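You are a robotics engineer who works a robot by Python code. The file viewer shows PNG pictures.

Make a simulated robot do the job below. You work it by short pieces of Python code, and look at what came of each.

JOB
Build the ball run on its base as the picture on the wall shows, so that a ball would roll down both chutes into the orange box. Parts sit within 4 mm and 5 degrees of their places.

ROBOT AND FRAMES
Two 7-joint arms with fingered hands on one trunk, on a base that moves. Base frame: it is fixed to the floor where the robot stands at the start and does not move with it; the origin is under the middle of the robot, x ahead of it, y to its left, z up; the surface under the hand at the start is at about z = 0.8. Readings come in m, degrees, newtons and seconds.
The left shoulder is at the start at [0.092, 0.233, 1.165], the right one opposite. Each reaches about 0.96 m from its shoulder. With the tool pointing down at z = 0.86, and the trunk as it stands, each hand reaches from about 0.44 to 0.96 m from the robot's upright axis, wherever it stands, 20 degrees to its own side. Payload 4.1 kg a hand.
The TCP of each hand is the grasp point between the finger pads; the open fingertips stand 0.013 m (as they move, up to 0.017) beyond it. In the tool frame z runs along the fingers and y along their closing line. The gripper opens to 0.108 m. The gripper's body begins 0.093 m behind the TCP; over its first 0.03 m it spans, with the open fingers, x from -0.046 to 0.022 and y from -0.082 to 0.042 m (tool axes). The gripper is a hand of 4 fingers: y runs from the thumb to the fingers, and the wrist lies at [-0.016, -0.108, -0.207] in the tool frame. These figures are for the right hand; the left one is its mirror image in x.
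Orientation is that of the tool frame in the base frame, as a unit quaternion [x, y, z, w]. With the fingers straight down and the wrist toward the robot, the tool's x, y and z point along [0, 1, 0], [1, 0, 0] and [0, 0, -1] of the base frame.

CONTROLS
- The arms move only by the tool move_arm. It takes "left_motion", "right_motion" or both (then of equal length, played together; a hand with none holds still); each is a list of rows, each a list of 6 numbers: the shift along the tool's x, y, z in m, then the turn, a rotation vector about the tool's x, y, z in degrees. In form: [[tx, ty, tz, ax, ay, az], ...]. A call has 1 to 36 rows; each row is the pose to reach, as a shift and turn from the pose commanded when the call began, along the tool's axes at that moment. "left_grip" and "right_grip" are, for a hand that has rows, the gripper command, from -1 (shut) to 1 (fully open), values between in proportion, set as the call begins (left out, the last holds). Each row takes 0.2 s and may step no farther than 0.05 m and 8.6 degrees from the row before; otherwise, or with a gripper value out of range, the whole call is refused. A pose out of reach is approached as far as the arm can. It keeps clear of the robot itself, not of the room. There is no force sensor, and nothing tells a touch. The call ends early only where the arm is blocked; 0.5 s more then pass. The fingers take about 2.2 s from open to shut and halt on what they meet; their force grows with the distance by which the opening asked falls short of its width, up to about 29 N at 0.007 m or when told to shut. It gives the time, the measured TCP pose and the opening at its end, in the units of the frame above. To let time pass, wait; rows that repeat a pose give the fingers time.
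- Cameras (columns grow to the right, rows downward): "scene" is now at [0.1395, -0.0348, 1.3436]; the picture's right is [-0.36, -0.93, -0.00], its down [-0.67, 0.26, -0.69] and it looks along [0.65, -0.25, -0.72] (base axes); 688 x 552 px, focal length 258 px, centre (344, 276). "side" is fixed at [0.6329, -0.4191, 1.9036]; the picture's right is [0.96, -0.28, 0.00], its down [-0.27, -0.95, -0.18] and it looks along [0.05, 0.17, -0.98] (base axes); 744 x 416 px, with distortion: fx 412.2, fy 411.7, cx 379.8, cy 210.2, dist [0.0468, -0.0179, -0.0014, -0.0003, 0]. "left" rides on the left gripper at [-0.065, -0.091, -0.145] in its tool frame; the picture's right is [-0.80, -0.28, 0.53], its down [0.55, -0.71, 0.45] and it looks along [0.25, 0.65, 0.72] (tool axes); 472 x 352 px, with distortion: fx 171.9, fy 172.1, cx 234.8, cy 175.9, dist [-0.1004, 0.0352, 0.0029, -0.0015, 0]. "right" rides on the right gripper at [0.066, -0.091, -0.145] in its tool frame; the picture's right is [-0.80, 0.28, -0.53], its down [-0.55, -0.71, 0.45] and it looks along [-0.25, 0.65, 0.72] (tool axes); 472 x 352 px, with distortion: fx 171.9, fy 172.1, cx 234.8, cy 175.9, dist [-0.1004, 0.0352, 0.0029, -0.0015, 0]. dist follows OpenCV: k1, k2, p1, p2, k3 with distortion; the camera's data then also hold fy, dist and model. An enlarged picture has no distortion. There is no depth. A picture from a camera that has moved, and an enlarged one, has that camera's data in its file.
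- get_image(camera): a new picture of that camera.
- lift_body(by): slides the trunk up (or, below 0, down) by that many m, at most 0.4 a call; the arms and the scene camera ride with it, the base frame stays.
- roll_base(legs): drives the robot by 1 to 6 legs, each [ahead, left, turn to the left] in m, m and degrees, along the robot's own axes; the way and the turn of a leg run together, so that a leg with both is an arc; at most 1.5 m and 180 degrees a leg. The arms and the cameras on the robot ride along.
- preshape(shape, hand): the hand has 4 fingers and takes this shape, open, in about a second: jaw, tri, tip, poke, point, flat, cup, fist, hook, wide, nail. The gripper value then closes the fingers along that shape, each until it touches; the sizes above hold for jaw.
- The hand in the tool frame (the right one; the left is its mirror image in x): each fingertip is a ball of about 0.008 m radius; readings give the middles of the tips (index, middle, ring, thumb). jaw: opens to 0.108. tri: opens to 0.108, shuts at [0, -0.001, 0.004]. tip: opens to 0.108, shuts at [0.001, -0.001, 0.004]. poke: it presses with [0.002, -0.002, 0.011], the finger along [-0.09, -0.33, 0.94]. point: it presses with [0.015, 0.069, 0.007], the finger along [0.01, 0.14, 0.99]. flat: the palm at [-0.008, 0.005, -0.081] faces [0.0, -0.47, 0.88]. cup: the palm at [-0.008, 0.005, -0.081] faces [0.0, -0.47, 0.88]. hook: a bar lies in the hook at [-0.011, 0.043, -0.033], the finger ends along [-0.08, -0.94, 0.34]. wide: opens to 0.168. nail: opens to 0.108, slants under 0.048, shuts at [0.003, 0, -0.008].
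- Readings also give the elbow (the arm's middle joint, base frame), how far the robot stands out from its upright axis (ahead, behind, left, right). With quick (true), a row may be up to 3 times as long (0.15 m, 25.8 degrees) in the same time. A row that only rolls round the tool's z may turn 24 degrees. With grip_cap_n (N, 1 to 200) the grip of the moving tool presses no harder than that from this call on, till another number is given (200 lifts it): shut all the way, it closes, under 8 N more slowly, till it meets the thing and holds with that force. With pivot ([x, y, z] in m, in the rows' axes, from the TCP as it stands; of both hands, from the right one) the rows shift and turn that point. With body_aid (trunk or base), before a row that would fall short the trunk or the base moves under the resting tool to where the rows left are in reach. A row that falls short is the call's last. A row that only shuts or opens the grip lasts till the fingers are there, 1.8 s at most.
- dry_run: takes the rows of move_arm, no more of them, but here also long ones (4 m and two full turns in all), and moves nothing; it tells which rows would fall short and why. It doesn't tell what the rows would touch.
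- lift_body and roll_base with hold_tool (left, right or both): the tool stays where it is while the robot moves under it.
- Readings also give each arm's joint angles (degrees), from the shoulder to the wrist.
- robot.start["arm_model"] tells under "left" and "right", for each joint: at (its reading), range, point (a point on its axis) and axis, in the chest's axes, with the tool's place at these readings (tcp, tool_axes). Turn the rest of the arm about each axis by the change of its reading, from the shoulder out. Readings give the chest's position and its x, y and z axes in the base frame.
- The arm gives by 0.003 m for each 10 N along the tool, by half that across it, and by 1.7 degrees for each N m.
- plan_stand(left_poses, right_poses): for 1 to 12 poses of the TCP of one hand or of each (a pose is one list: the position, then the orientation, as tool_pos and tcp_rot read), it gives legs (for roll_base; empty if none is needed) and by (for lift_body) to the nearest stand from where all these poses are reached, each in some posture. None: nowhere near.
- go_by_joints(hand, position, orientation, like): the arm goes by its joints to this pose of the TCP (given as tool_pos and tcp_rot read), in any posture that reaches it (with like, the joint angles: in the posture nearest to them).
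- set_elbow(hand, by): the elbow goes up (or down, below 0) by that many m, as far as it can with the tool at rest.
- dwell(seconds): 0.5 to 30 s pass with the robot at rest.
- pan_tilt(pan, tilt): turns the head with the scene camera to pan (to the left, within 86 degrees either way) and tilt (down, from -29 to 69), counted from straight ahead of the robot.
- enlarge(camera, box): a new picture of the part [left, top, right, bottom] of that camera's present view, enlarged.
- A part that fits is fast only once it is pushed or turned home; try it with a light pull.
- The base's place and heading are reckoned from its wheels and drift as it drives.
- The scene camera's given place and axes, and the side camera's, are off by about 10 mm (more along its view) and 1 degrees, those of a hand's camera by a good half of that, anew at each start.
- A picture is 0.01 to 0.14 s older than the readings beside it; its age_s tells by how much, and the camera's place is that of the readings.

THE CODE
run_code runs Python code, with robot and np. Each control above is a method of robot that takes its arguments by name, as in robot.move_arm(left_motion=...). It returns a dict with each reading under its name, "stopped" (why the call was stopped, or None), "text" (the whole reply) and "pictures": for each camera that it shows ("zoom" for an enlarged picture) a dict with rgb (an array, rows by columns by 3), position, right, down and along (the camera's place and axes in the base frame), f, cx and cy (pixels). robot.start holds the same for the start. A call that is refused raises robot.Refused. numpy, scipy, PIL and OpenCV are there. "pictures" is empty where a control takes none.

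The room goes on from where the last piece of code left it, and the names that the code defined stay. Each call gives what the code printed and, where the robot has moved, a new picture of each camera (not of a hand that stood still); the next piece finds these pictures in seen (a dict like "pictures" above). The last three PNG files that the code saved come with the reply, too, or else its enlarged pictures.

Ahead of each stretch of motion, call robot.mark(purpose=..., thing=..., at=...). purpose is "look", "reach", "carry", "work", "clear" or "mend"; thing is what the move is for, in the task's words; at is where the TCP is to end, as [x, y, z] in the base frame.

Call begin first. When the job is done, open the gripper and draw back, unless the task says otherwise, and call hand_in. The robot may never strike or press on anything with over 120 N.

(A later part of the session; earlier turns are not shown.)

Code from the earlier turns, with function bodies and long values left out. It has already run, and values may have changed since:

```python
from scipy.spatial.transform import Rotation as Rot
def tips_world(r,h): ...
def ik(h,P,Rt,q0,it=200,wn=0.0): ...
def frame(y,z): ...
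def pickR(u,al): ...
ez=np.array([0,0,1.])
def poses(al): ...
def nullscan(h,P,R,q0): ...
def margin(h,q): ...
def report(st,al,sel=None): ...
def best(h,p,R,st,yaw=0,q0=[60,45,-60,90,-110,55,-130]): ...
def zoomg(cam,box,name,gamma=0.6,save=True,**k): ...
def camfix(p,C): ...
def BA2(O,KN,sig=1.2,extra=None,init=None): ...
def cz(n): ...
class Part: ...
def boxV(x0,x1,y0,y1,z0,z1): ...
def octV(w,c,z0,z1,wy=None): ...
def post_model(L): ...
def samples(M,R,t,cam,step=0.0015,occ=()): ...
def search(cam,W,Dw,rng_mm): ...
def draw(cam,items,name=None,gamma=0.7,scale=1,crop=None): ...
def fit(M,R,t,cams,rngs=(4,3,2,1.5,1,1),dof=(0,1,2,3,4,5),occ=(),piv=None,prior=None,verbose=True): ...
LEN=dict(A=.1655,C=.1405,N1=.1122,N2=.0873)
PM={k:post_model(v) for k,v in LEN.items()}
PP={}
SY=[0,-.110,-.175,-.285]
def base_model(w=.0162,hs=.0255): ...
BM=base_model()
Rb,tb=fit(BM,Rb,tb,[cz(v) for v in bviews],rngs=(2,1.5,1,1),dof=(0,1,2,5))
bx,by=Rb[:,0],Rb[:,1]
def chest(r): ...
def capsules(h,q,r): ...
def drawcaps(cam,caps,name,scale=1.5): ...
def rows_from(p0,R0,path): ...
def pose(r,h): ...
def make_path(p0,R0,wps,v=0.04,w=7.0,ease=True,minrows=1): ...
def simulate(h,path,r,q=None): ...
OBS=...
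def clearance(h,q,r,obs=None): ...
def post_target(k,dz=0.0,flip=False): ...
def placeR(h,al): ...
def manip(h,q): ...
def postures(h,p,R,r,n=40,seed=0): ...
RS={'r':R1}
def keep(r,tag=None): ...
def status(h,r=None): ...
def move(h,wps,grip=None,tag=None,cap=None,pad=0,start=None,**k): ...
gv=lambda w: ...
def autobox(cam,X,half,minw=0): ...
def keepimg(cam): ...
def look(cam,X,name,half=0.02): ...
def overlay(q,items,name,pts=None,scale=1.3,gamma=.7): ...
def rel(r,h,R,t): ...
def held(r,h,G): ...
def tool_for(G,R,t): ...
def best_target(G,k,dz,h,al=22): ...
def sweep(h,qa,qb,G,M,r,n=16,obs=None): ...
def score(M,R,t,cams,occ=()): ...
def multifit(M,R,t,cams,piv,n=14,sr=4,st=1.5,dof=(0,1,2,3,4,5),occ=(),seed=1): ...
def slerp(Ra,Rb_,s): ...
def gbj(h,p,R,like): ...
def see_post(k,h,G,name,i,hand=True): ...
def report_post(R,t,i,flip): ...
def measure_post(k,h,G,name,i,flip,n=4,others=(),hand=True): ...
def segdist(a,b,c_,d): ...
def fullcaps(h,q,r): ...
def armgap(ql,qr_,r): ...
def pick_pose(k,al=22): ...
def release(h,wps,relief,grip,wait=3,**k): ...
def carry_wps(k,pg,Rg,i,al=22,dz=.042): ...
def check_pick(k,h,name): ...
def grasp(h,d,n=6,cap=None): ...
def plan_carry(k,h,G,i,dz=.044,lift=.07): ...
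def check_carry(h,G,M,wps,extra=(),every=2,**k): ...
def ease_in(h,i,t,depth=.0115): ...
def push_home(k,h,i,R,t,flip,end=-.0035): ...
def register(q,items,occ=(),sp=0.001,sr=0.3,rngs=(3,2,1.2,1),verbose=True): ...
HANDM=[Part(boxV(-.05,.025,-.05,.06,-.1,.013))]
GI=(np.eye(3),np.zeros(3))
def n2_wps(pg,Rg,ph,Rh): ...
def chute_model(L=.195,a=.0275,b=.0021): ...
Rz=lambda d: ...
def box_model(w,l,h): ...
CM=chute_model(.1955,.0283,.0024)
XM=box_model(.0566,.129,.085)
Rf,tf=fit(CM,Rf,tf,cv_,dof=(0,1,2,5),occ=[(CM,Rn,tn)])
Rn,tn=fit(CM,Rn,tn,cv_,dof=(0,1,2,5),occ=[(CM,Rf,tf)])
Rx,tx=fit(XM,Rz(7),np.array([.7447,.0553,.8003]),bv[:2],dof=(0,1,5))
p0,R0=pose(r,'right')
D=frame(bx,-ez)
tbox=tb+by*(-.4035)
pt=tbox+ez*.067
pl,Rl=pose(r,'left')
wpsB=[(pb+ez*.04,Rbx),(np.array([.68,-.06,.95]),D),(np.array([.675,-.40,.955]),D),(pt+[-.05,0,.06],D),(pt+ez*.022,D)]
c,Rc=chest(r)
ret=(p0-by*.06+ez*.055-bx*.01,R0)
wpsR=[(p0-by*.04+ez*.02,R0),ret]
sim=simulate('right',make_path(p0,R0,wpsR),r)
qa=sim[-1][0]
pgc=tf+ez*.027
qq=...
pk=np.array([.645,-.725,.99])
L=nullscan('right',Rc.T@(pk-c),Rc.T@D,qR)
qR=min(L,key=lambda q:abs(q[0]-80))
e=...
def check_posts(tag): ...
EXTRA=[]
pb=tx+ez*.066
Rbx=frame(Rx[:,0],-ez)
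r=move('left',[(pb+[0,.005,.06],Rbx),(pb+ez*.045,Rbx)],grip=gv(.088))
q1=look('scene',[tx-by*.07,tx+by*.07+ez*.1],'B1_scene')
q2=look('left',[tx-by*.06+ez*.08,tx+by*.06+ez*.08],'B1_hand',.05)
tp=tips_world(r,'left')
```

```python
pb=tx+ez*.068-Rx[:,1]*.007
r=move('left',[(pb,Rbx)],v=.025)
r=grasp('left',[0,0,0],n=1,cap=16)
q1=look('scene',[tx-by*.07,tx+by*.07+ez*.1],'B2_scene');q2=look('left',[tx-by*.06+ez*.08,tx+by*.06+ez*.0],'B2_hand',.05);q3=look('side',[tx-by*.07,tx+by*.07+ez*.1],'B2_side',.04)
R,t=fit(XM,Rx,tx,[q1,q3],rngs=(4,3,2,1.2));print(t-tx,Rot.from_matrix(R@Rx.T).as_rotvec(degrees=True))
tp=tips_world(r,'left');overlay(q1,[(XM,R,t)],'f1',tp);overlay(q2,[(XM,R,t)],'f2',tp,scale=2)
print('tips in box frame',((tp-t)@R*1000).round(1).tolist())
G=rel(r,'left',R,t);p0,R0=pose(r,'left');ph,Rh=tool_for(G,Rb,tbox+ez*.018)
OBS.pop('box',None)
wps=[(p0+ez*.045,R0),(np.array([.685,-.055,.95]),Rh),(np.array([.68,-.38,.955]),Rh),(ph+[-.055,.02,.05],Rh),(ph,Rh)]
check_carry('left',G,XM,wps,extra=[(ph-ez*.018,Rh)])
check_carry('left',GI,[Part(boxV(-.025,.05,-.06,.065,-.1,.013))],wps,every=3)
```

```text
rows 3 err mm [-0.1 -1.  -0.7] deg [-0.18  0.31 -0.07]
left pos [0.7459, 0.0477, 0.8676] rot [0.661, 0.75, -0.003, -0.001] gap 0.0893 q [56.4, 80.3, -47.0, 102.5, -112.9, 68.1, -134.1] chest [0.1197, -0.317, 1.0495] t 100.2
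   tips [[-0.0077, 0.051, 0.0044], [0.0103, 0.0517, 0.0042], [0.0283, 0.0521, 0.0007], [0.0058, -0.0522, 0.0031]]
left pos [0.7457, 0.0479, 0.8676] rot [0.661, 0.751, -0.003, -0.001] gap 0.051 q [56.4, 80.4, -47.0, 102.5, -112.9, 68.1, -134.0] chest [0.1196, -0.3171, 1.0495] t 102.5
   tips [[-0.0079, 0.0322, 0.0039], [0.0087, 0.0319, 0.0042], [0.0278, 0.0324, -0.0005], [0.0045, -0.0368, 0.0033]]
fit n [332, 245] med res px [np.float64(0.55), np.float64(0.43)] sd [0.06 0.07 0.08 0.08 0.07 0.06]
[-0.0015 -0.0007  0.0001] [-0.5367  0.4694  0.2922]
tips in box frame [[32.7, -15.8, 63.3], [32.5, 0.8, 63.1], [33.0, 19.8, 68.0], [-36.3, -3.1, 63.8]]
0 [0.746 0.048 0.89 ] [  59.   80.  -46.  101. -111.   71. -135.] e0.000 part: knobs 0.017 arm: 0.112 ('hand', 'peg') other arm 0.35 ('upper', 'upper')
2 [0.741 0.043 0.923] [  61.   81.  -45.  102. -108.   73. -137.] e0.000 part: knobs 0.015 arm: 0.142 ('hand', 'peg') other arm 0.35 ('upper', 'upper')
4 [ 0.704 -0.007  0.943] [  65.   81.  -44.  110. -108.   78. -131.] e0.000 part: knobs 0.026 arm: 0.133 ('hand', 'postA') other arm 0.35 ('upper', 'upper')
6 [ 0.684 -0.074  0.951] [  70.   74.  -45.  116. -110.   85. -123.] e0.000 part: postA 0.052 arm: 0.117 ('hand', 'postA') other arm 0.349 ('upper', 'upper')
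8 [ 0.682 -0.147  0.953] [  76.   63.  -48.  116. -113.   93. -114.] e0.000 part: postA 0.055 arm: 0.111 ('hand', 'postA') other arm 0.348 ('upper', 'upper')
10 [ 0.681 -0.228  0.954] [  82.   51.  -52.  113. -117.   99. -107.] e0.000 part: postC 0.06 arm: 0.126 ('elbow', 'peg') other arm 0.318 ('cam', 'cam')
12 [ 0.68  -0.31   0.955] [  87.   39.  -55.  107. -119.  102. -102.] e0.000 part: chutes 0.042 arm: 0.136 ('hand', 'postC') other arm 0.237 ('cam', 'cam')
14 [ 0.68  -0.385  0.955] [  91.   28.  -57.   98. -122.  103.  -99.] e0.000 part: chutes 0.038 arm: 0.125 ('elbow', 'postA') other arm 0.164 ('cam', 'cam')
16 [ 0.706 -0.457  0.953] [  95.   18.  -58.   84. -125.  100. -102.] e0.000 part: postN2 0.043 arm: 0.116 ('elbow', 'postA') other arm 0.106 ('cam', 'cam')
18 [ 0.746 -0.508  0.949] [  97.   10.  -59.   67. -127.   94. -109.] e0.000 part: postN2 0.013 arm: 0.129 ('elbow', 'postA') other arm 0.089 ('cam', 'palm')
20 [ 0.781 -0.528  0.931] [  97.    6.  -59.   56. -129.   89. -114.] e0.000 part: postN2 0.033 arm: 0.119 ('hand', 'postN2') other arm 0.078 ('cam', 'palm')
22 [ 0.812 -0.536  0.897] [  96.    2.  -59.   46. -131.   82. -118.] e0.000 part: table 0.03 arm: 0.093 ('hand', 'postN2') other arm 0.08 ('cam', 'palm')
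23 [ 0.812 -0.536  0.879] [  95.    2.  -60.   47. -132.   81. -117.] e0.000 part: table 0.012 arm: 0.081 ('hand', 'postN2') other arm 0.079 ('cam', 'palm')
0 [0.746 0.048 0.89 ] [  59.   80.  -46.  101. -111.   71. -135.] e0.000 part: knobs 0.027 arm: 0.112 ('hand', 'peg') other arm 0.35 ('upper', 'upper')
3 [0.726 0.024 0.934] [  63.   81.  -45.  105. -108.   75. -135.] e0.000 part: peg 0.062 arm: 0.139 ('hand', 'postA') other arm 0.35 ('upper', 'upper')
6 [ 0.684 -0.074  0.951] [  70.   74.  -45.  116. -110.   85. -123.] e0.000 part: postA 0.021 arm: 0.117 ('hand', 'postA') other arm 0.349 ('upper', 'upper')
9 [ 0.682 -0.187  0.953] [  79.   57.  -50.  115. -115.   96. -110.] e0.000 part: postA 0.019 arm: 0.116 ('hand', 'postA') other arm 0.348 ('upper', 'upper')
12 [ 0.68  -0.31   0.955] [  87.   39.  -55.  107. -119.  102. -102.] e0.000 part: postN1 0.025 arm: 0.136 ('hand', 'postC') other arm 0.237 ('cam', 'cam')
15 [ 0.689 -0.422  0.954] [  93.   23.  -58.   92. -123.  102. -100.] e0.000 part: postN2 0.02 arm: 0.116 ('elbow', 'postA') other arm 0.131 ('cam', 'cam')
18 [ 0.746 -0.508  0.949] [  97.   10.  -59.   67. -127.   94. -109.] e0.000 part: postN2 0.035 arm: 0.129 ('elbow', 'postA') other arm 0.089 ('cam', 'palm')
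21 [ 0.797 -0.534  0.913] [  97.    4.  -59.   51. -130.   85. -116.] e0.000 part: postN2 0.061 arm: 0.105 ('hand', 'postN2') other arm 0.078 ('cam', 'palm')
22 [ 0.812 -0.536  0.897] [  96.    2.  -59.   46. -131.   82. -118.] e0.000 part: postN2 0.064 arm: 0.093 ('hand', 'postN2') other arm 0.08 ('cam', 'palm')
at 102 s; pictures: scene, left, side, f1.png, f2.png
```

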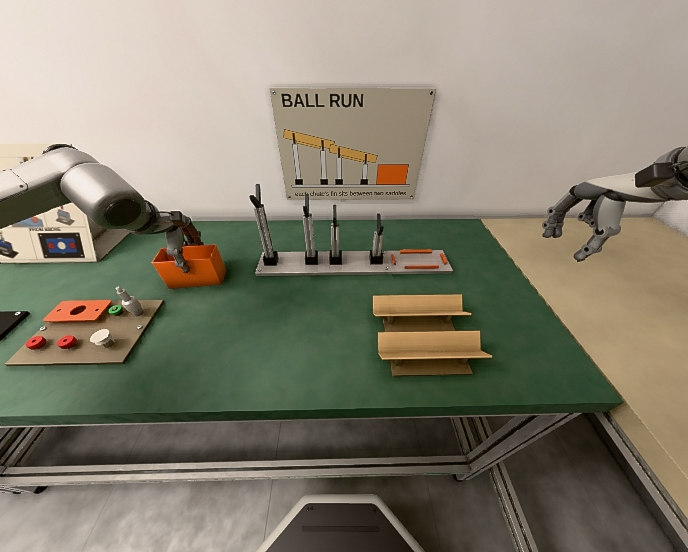

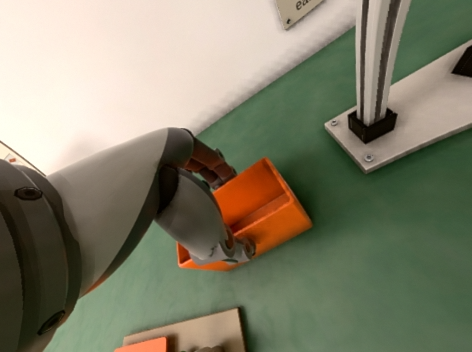

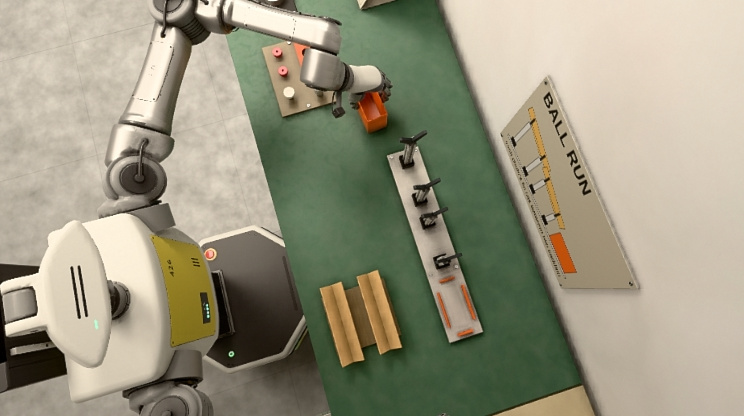

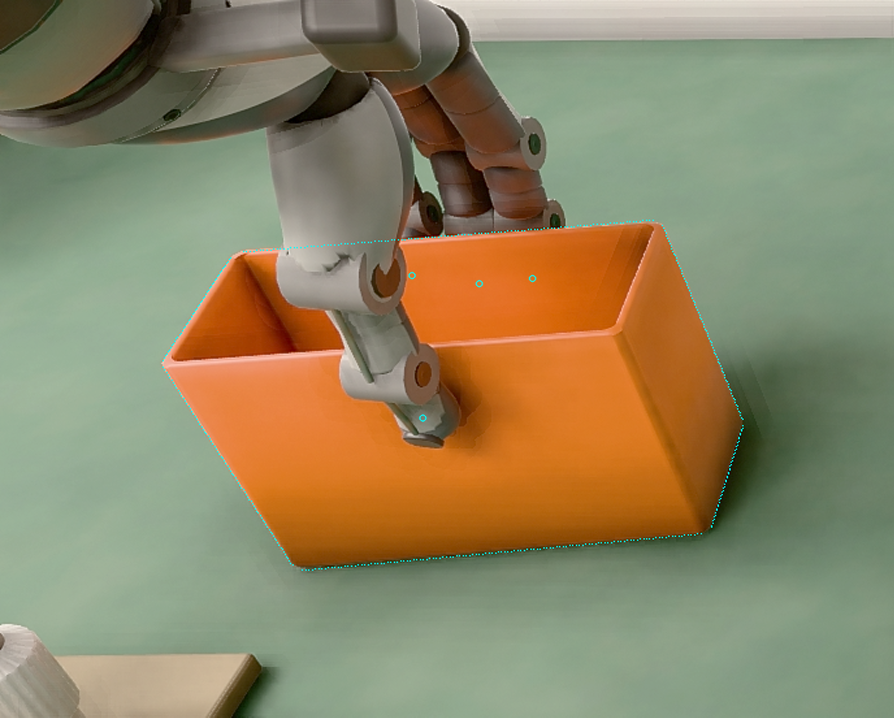

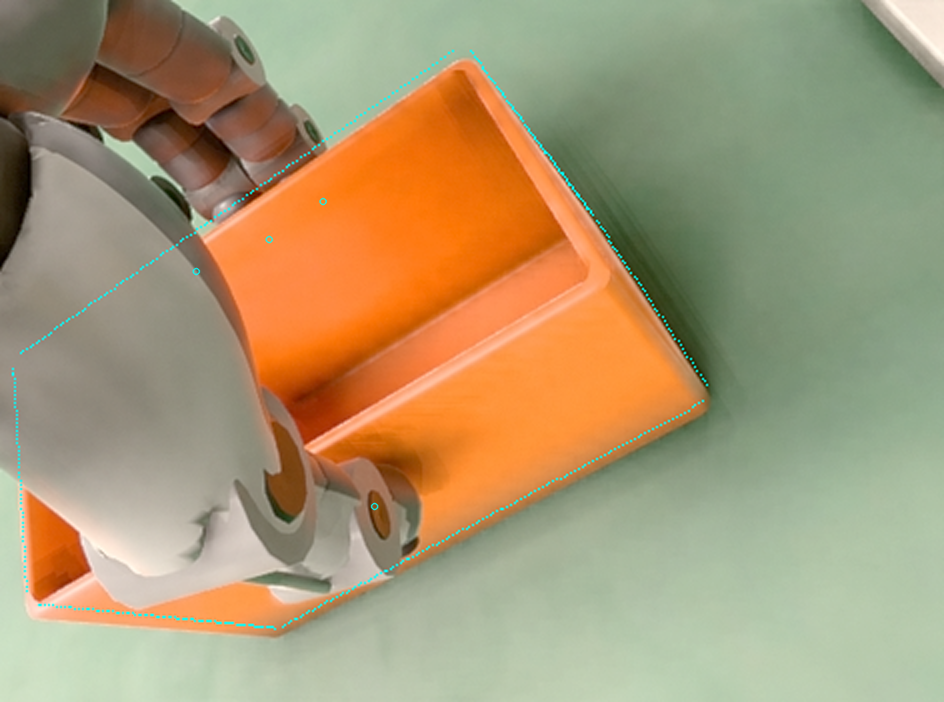

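```python
wps=[(p0+ez*.05,R0),(np.array([.67,-.05,.96]),Rh),(np.array([.668,-.42,.965]),Rh),(ph+[-.07,-.004,.05],Rh),(ph,Rh)]
check_carry('left',G,XM,wps,every=3)
robot.mark(purpose='carry',thing='orange box to its rails on the base',at=(ph-ez*.018).tolist())
r=move('left',wps,v=.045)
Rq,tq=held(r,'left',G)
def see_box(Rq,tq,name):
    pts=[tq+Rq@[0,-.075,0],tq+Rq@[0,.075,.09],tbox-by*.08,tbox+by*.12]
    return [look('scene',pts,name+'_scene',.03),look('side',pts,name+'_side',.05),look('right',pts,name+'_r',.04),look('left',[tq+Rq@[0,-.08,0],tq+Rq@[0,0,.09]],name+'_l',.04)]
qs=see_box(Rq,tq,'B3')
for j,q in enumerate(qs[:3]): overlay(q,[(XM,Rq,tq),(BM,Rb,tb)],'f%d'%(j+1),scale=1.3 if j<2 else 2)
```

```text
0 [0.746 0.048 0.89 ] [  59.   80.  -46.  101. -111.   70. -135.] e0.000 part: knobs 0.017 arm: 0.112 ('hand', 'peg') other arm 0.35 ('upper', 'upper')
3 [0.729 0.033 0.937] [  63.   82.  -45.  104. -107.   75. -136.] e0.000 part: knobs 0.02 arm: 0.146 ('hand', 'postA') other arm 0.35 ('upper', 'upper')
6 [ 0.67  -0.052  0.96 ] [  69.   79.  -44.  117. -107.   84. -125.] e0.000 part: knobs 0.047 arm: 0.141 ('hand', 'postA') other arm 0.349 ('upper', 'upper')
9 [ 0.669 -0.155  0.963] [  78.   63.  -48.  118. -112.   95. -112.] e0.000 part: postA 0.069 arm: 0.128 ('hand', 'postA') other arm 0.348 ('upper', 'upper')
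12 [ 0.668 -0.278  0.964] [  86.   44.  -53.  111. -117.  102. -102.] e0.000 part: chutes 0.069 arm: 0.14 ('elbow', 'peg') other arm 0.266 ('cam', 'cam')
15 [ 0.668 -0.395  0.965] [  93.   27.  -57.   98. -120.  104.  -98.] e0.000 part: chutes 0.048 arm: 0.125 ('elbow', 'postA') other arm 0.151 ('cam', 'cam')
18 [ 0.698 -0.503  0.959] [  98.   12.  -59.   77. -125.   99. -102.] e0.000 part: chutes 0.045 arm: 0.129 ('elbow', 'postA') other arm 0.062 ('cam', 'cam')
21 [ 0.757 -0.54   0.939] [  99.    5.  -59.   58. -128.   91. -111.] e0.000 part: postN2 0.045 arm: 0.14 ('hand', 'postN2') other arm 0.06 ('cam', 'palm')
23 [ 0.795 -0.538  0.911] [  97.    3.  -60.   50. -129.   85. -115.] e0.000 part: sockets 0.035 arm: 0.107 ('hand', 'postN2') other arm 0.072 ('cam', 'palm')
24 [ 0.812 -0.536  0.897] [  96.    2.  -60.   46. -130.   82. -118.] e0.000 part: table 0.03 arm: 0.093 ('hand', 'postN2') other arm 0.08 ('cam', 'palm')
rows 22 err mm [ 0.9 -4.6 -0.4] deg [ 0.23 -0.05  0.21]
left pos [0.8126, -0.5405, 0.8965] rot [0.699, 0.715, 0.005, -0.002] gap 0.0504 q [99.2, 3.5, -66.4, 46.7, -123.9, 80.1, -115.0] chest [0.1204, -0.3192, 1.0476] t 107.5
   tips [[-0.0089, 0.0313, 0.0035], [0.0087, 0.0319, 0.0042], [0.0278, 0.0324, -0.0005], [0.0045, -0.0368, 0.0033]]
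at 108 s; pictures: scene, left, side, f1.png, f2.png, f3.png
```

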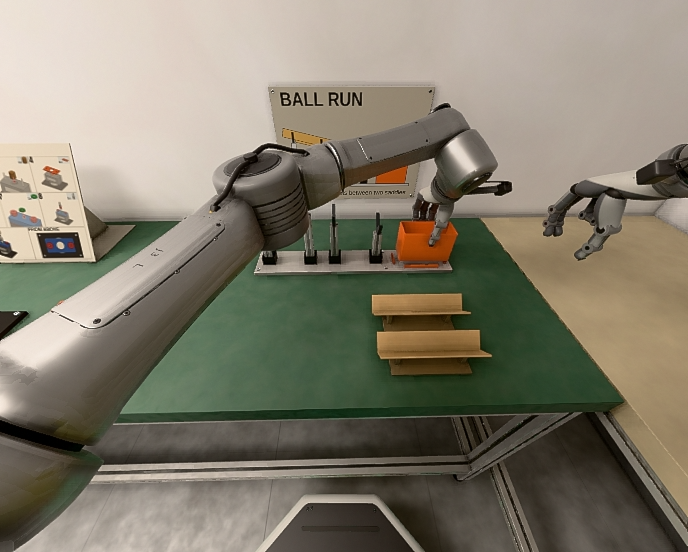

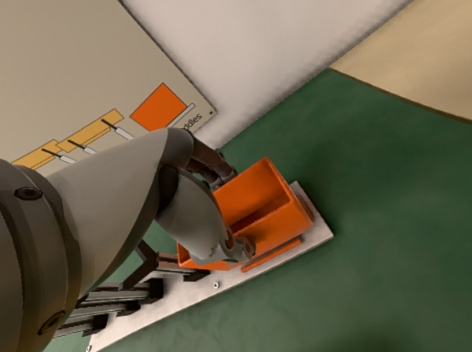

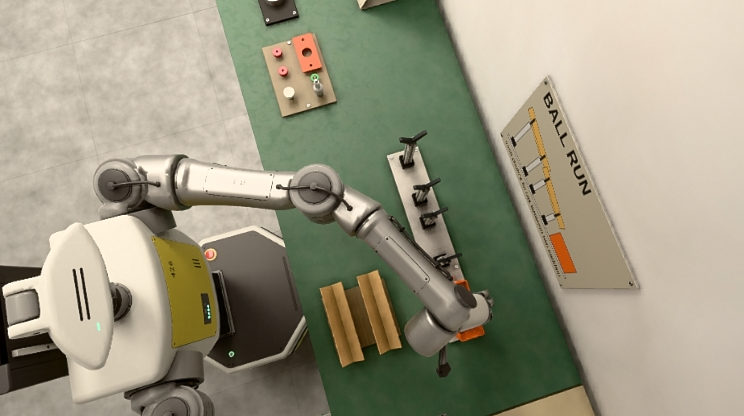

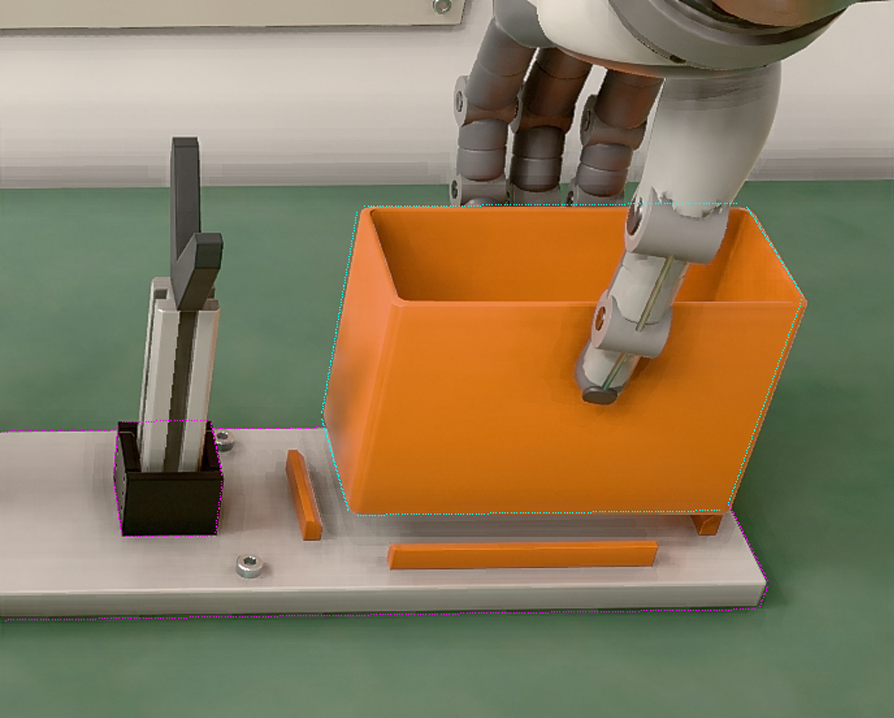

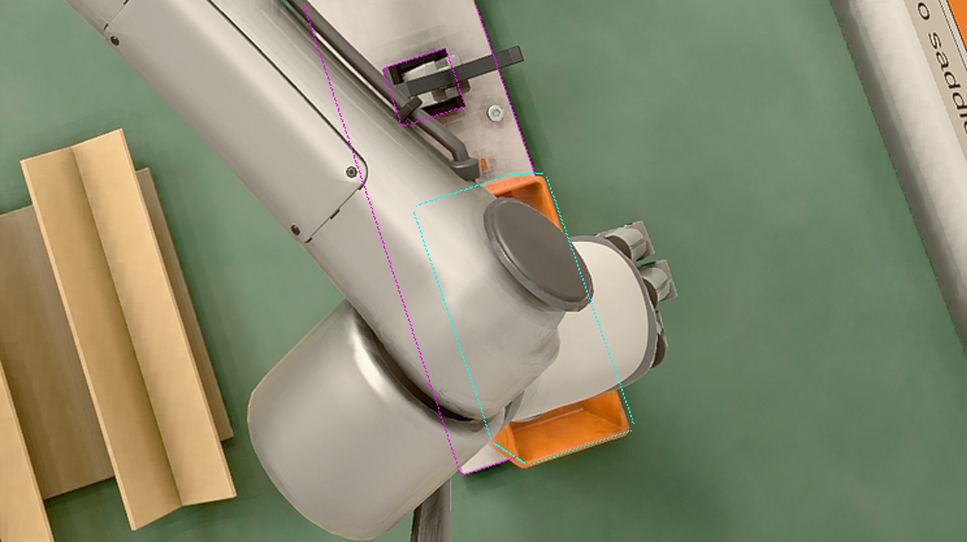

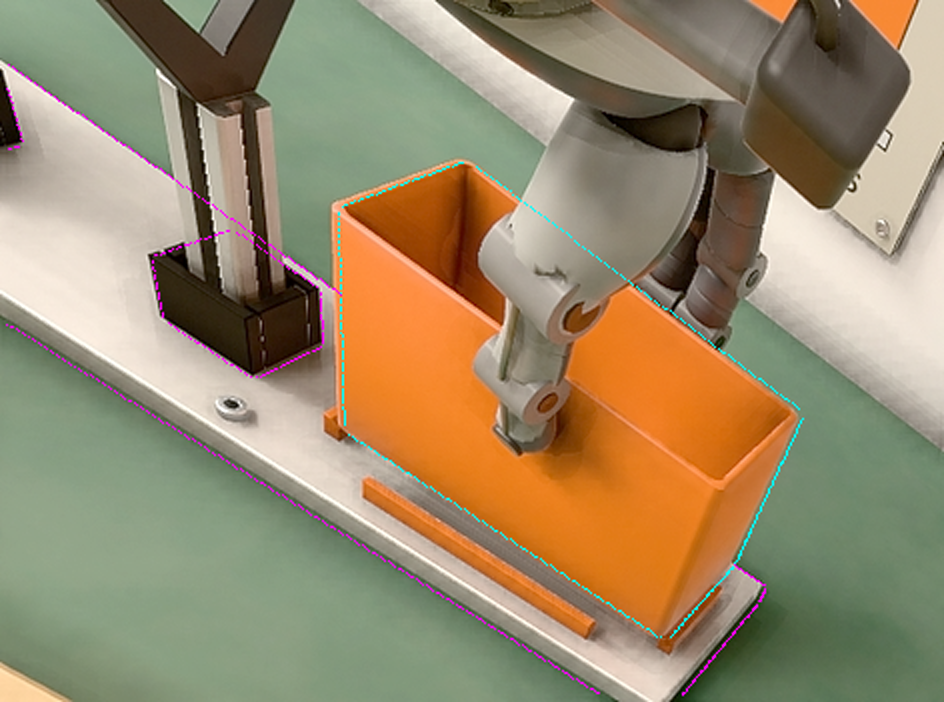

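```python
def rails(hy=.0665,hx=.030,w=.006,h=.007):
    M=[]
    for s in(1,-1):
        M.append(Part([[x,s*y,z] for x in(-.0205,.0205) for y,z in[(hy,0),(hy+w,0),(hy+w,h),(hy+.003,h),(hy,h-.003)]]))
        M.append(Part([[s*x,y,z] for y in(-.0455,.0455) for x,z in[(hx,0),(hx+w,0),(hx+w,h),(hx+.003,h),(hx,h-.003)]]))
    return M
RM=rails();rv=[cz(n) for n in('e1_sB','baseB_side','baseR_scene','k2_scene')]
Rr,tr=fit(RM,Rb,tbox,rv,dof=(0,1),rngs=(2,1.2,1));print('rails centre in base frame',Rb.T@(tr-tb)*1000)
tbox=tr.copy()
oth=[(PM[k],*PP[k]) for k in LEN]
def measure_box(G,name,qs=None):
    Rq,tq=held(RS['r'],'left',G);qs=qs or see_box(Rq,tq,name)
    qr=[register(q,[(BM,Rb,tb),(RM,Rb,tbox)]+oth,occ=[(XM,Rq,tq)],sp=(.0002 if j<2 else .001),sr=(.03 if j<2 else .2)) for j,q in enumerate(qs[:3])]
    R,t=multifit(XM,Rq,tq,qr,[0,0,.06],n=4,sr=1.5,occ=[(RM,Rb,tbox)])
    print('box rel',(Rb.T@(t-tbox)*1000).round(1),(Rb.T@Rot.from_matrix(R@Rb.T).as_rotvec(degrees=True)).round(2))
    for j,q in enumerate(qr): overlay(q,[(XM,R,t),(RM,Rb,tbox)],'f%d'%(j+1),scale=1.3 if j<2 else 2)
    return R,t
R,t=measure_box(G,'B3',qs)
```

```text
fit n [395, 388, 386, 378] med res px [np.float64(0.37), np.float64(0.5), np.float64(1.0), np.float64(1.0)] sd [0.03 0.04]
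rails centre in base frame [   0.2122 -403.9734    0.    ]
reg scene [-0.1  0.3 -0.2] [-0.07  0.01  0.02] n 761 med 0.4
reg side [ 0.  0. -0.] [-0.01  0.01  0.01] n 437 med 0.26
reg right [ 1.4  3.4 -2.2] [-0.02  0.04  0.19] n 749 med 0.5
scores [0.67, 0.67, 0.67, 0.67]
fit n [344, 205, 328] med res px [np.float64(0.3), np.float64(0.51), np.float64(0.25)] sd [0.06 0.04 0.05 0.06 0.09 0.06]
box rel [-1.2 -4.4 16.9] [ 0.68 -0.05 -0.4 ]
at 108 s; pictures: f1.png, f2.png, f3.png
```

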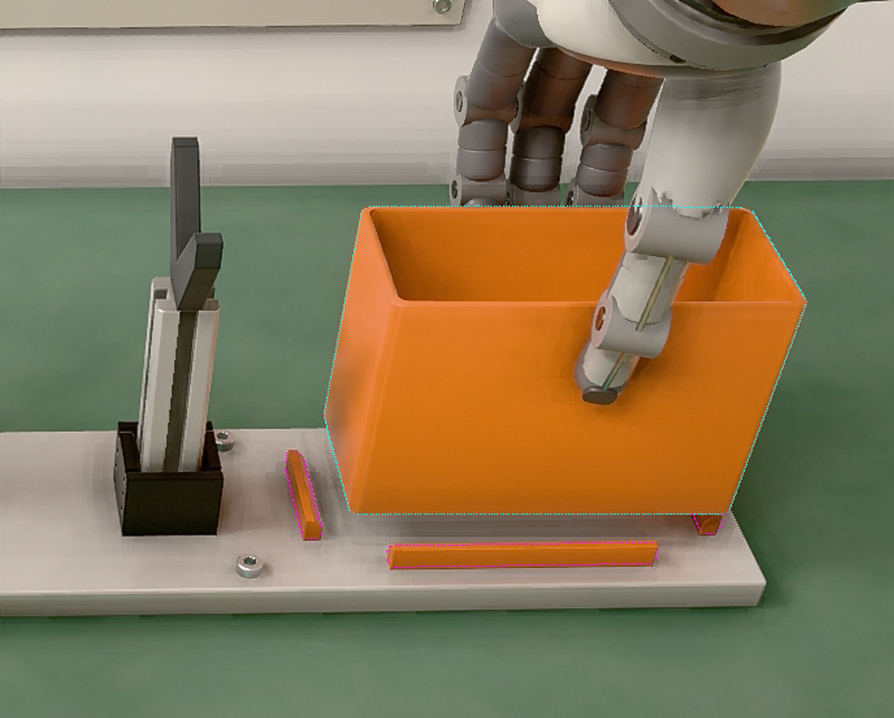

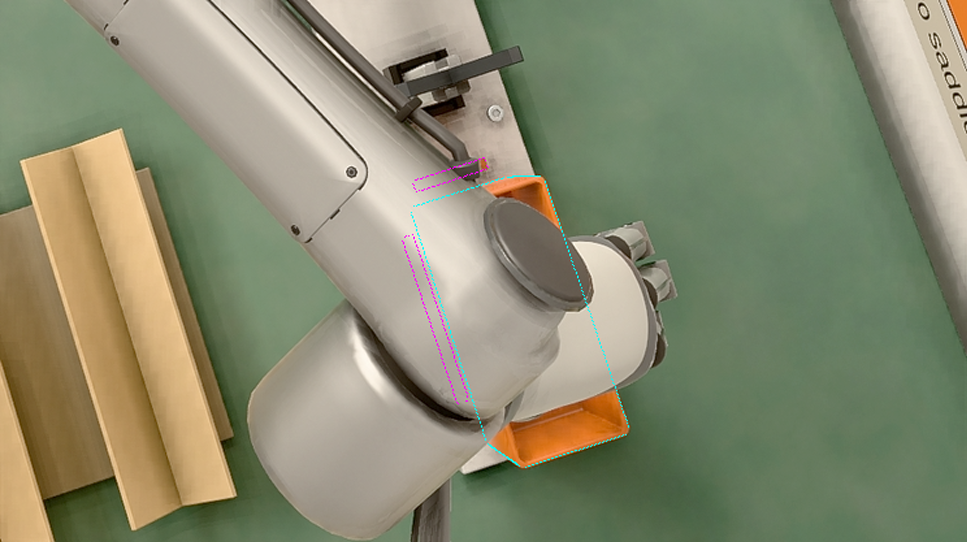

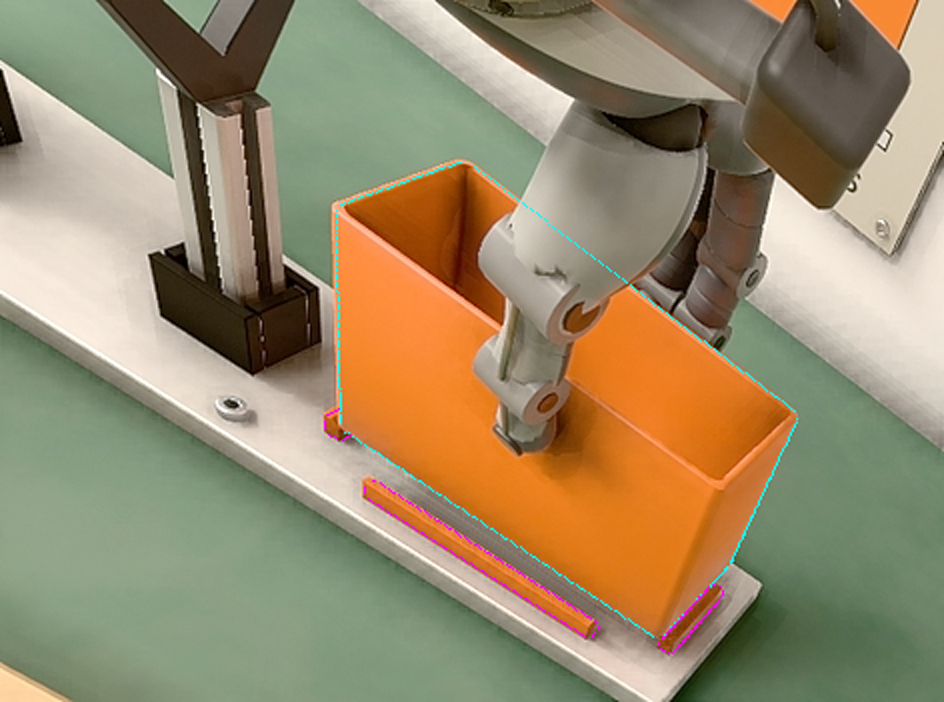

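```python
G=rel(RS['r'],'left',R,t);p0,R0=pose(RS['r'],'left')
path=[tool_for(G,Rb,tbox+ez*dz) for dz in (.014,.011,.006,.002,-.0015)]
r=keep(robot.move_arm(left_motion=rows_from(p0,R0,path)));status('left');print((pose(r,'left')[0]-path[-1][0])*1000)
R,t=measure_box(G,'B4')
```

```text
left pos [0.8133, -0.5347, 0.8788] rot [0.696, 0.718, 0.001, 0.003] gap 0.0504 q [97.4, 4.4, -67.4, 48.7, -124.4, 79.1, -113.2] chest [0.1203, -0.3194, 1.0476] t 109.0
   tips [[-0.0089, 0.0313, 0.0035], [0.0087, 0.0319, 0.0042], [0.0278, 0.0324, -0.0005], [0.0045, -0.0368, 0.0033]]
[-0.4744  0.5098  0.6305]
reg scene [-0.1  0.3 -0.2] [-0.07  0.01  0.02] n 767 med 0.39
reg side [0.  0.1 0. ] [-0.    0.01  0.01] n 520 med 0.49
reg right [ 1.1  2.9 -2.4] [-0.07  0.1   0.19] n 659 med 0.5
scores [0.61, 0.61, 0.61, 0.57]
fit n [248, 196, 263] med res px [np.float64(0.72), np.float64(0.47), np.float64(0.24)] sd [0.06 0.03 0.05 0.06 0.1  0.06]
box rel [ 0.1  1.3 -0.9] [0.04 0.3  0.24]
at 109 s; pictures: scene, left, side, f1.png, f2.png, f3.png
```

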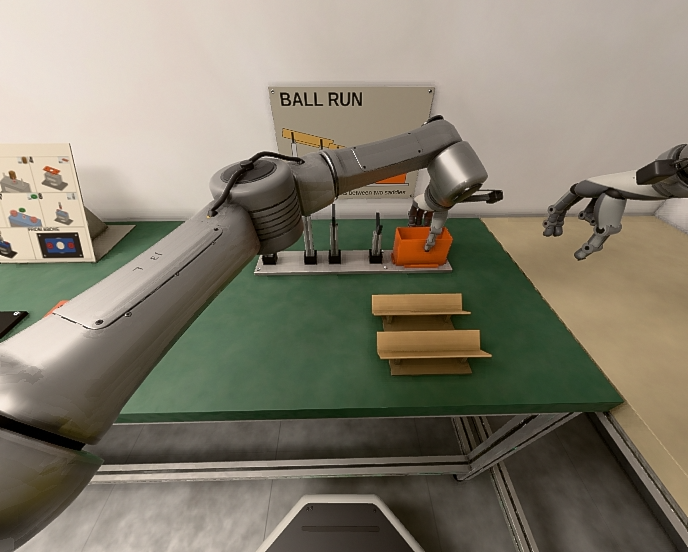

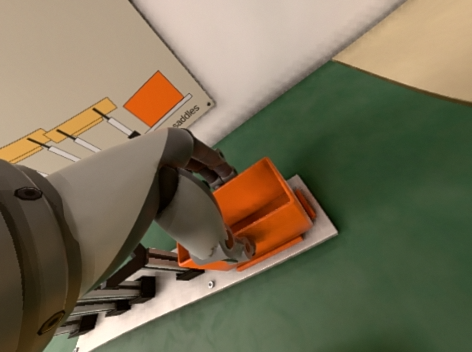

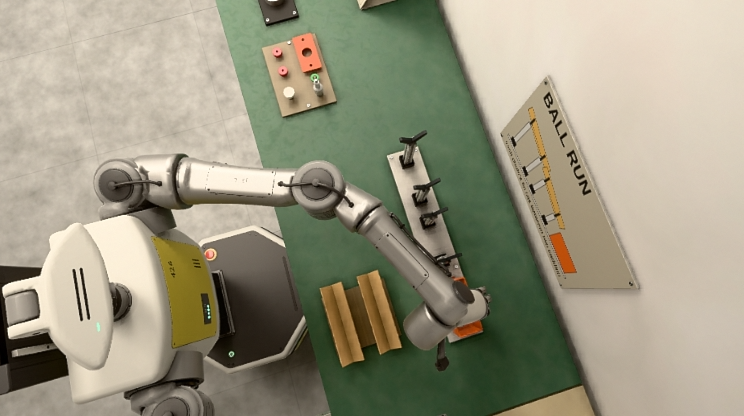

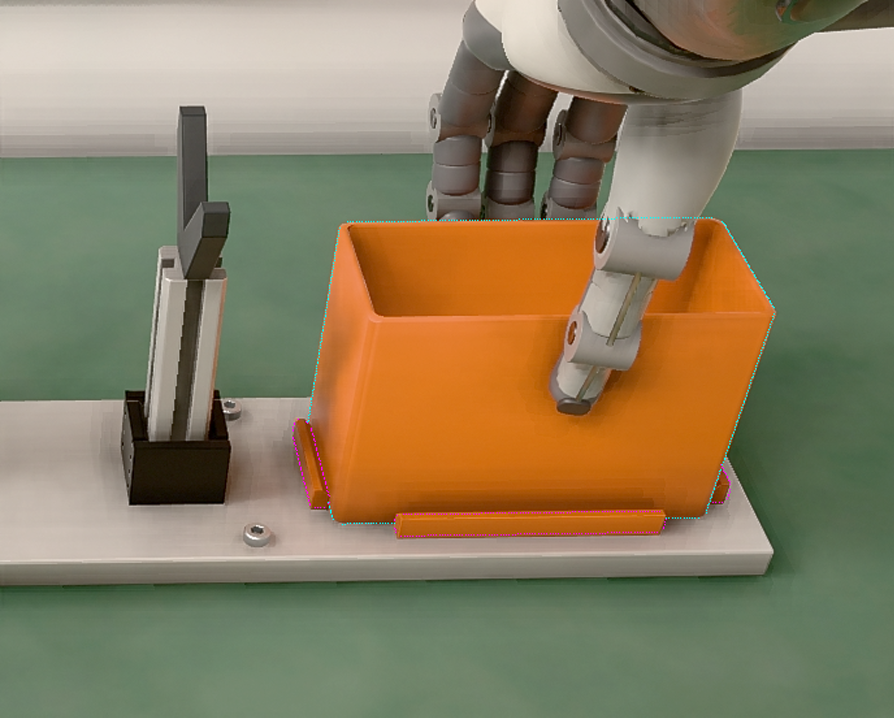

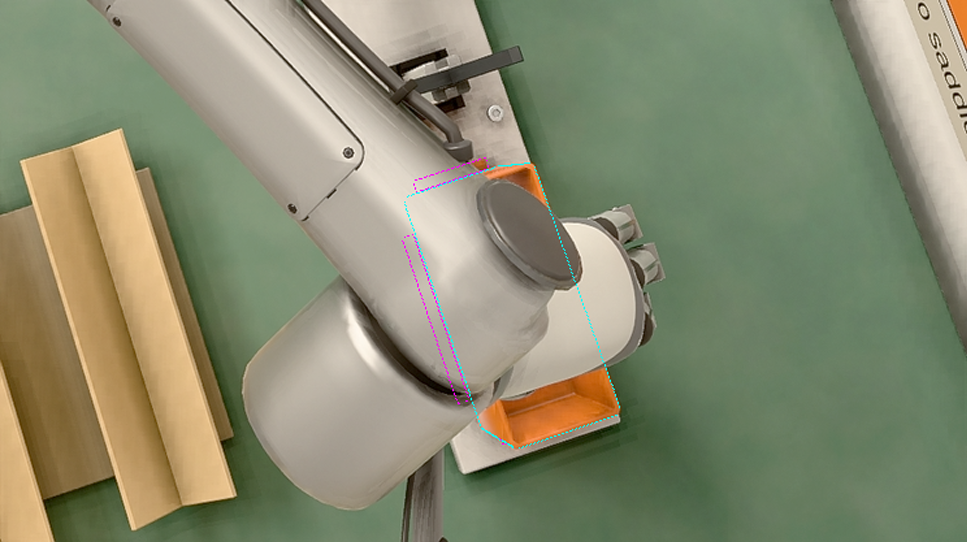

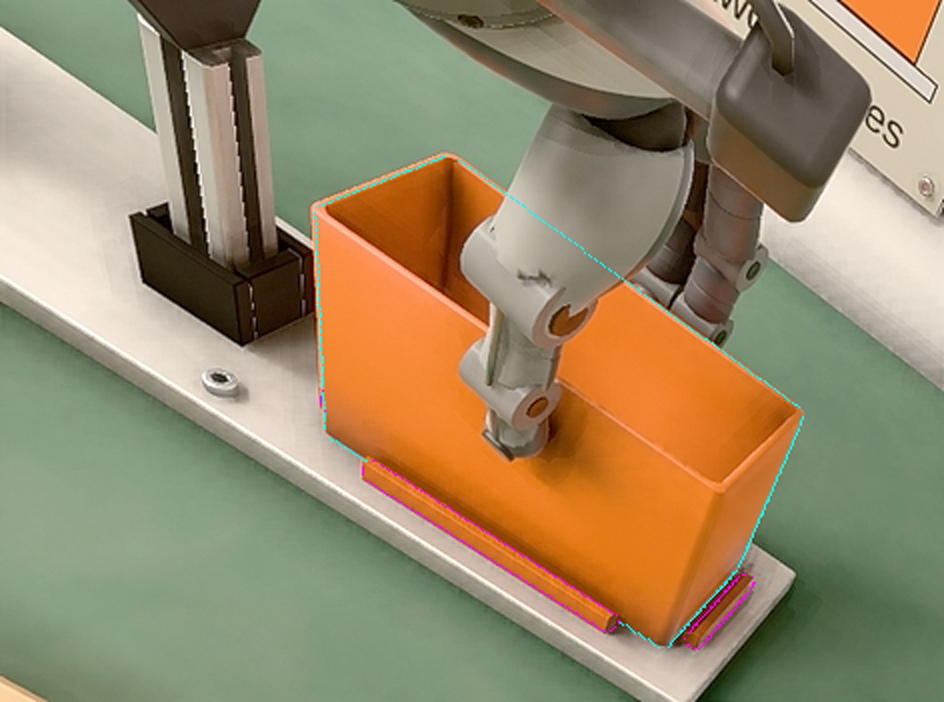

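```python
BOX=(R,t);OBS['box']=(0.781,0.842,-0.594,-0.462,0.8,0.897)
slope=np.degrees(np.arctan2(.025,.110))
def chute_target(lower,dz=0):
    i=2 if lower else 0;ks=('N1','N2') if lower else ('A','C')
    z=(LEN[ks[0]]+LEN[ks[1]])/2+.012+.0009+.0015
    return Rb@Rot.from_euler('x',slope,degrees=True).as_matrix(),tb+by*(SY[i]+SY[i+1])/2+ez*(z+dz)
def chute_pick(R,t): return t+ez*.0255-R[:,1]*.007,frame(R[:,0],-ez)
r=RS['r'];p0,R0=pose(r,'left');pg,Rg=chute_pick(Rf,tf);qR=np.array(r['right_joint angles'])
wps=[(p0+ez*.05,R0),(np.array([.70,-.50,.945]),Rg),(pg+[.004,0,.06],Rg),(pg+ez*.035,Rg)]
HJ=[Part(boxV(-.025,.05,-.06,.065,-.1,-.02)),Part(boxV(-.017,.036,-.056,.056,-.02,.013))]
check_carry('left',GI,HJ,wps,extra=[(pg,Rg)])
q=simulate('left',make_path(p0,R0,wps)+[(pg,Rg)],r)[-1][0]
Gc=(Rg.T@Rf,Rg.T@(tf-pg));cur=(pg,Rg)
pn,Rn_=chute_pick(Rn,tn)
for nm,w in [('lower',[(pg+ez*.06,Rg),(tool_for(Gc,*chute_target(True,.06))[0]-bx*.09,Rg),tool_for(Gc,*chute_target(True,.04)),tool_for(Gc,*chute_target(True))]),
             ('near',[tool_for(Gc,*chute_target(True,.05)),(pn+ez*.08,Rn_),(pn,Rn_)]),
             ('upper',[(pn+ez*.06,Rn_),(tool_for(Gc,*chute_target(False,.06))[0]-bx*.09,Rg),tool_for(Gc,*chute_target(False,.04)),tool_for(Gc,*chute_target(False))])]:
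    sim=simulate('left',make_path(*cur,w),r,q);q=sim[-1][0];cur=w[-1]
    print(nm,cur[0].round(3),q.round(0),'emax',round(max(e for _,e in sim),4),'margin',min(margin('left',x) for x,_ in sim).round(0),*min(clearance('left',x,r) for x,_ in sim),*min(armgap(x,qR,r) for x,_ in sim))
```

```text
0 [ 0.813 -0.535  0.903] [  99.    4.  -66.   46. -123.   80. -115.] e0.000 part: box 0.0 arm: 0.095 ('hand', 'postN2') other arm 0.084 ('cam', 'palm')
2 [ 0.806 -0.532  0.934] [ 101.    6.  -65.   48. -122.   82. -116.] e0.000 part: box 0.024 arm: 0.118 ('hand', 'postN2') other arm 0.088 ('cam', 'palm')
4 [ 0.731 -0.507  0.944] [ 101.   13.  -66.   71. -120.   91. -103.] e0.000 part: box 0.034 arm: 0.136 ('elbow', 'postA') other arm 0.085 ('cam', 'cam')
6 [ 0.657 -0.494  0.934] [ 100.   15.  -66.   86. -119.   97.  -91.] e0.000 part: postN2 0.058 arm: 0.133 ('elbow', 'postA') other arm 0.066 ('cam', 'cam')
8 [ 0.62  -0.491  0.9  ] [  98.   14.  -68.   93. -120.   99.  -84.] e0.000 part: chutes 0.037 arm: 0.124 ('elbow', 'postA') other arm 0.088 ('cam', 'cam')
9 [ 0.618 -0.491  0.88 ] [  97.   13.  -69.   94. -121.   99.  -83.] e0.000 part: chutes 0.017 arm: 0.119 ('elbow', 'postA') other arm 0.102 ('cam', 'cam')
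10 [ 0.618 -0.491  0.845] [  94.   12.  -72.   94. -124.   97.  -81.] e0.000 part: chutes 0.0 arm: 0.087 ('hand', 'chutes') other arm 0.106 ('drum', 'cam')
lower [ 0.807 -0.367  0.949] [  99.   25.  -69.   70. -120.   92. -120.] emax 0.0 margin 14.0 0.097 ('hand', 'postN1') 0.079 ('cam', 'cam')
near [ 0.522 -0.493  0.845] [  96.    7.  -72.  104. -121.  105.  -68.] emax 0.0002 margin 6.0 0.089 ('hand', 'chutes') 0.083 ('cam', 'cam')
upper [ 0.803 -0.192  1.002] [  92.   48.  -60.   86. -118.   95. -130.] emax 0.0 margin 5.0 0.097 ('hand', 'postA') 0.102 ('drum', 'upper')
at 109 s; pictures: none, as the robot has not moved
```

```python
robot.mark(purpose='clear',thing='orange box',at=wps[0][0].tolist())
r=release('left',wps[:1],0.0,gv(.078),wait=3)
robot.mark(purpose='reach',thing='far chute',at=pg.tolist())
r=move('left',wps[1:])
def check_chute(R,t,name,other=()):
    tp=tips_world(RS['r'],'left');pts=[t+R@[0,s*.1,z] for s in(1,-1) for z in(0,.04)]
    qs=[look('scene',pts,name+'_scene',.03),look('left',[t+R@[0,-.1,.02],t+R@[0,.04,.02]],name+'_l',.04),look('right',pts,name+'_r',.03)]
    print('tips in chute frame',((tp-t)@R*1000).round(1).tolist())
    for j,q in enumerate(qs): overlay(q,[(CM,R,t)]+list(other),'f%d'%(j+1),tp,scale=1.3 if j<1 else 2)
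    return qs
qs=check_chute(Rf,tf,'H1',[(CM,Rn,tn)])
R2,t2=fit(CM,Rf,tf,qs[1:2],dof=(0,1,5));print('hand cam shift',(t2-tf)*1000)
```

```text
rows 5 err mm [1.1 1.7 0.8] deg [0. 0. 0.]
left pos [0.8144, -0.533, 0.9296] rot [0.696, 0.718, 0.001, 0.003] gap 0.079 q [101.5, 5.5, -65.6, 47.3, -121.6, 81.5, -115.8] chest [0.1203, -0.3192, 1.0476] t 111.5
   tips [[-0.0091, 0.0465, 0.0059], [0.0101, 0.0459, 0.0047], [0.0279, 0.0464, -0.0001], [0.0056, -0.0469, 0.003]]
rows 8 err mm [-0.5  3.9 -4.5] deg [-0.16 -0.    0.18]
left pos [0.6172, -0.4872, 0.8756] rot [0.698, 0.716, -0.001, 0.001] gap 0.079 q [96.4, 14.0, -69.5, 95.3, -121.5, 98.9, -81.9] chest [0.1201, -0.319, 1.0477] t 113.6
   tips [[-0.0091, 0.0465, 0.0059], [0.0101, 0.0459, 0.0047], [0.0279, 0.0464, -0.0001], [0.0056, -0.0469, 0.003]]
tips in chute frame [[46.1, -12.0, 50.1], [45.4, 7.2, 51.3], [45.9, 25.0, 56.0], [-47.3, 2.4, 53.0]]
fit n [236] med res px [np.float64(0.23)] sd [0.04 0.05 0.04]
hand cam shift [0.2391 0.6495 0.    ]
at 114 s; pictures: scene, left, side, f1.png, f2.png, f3.png
```

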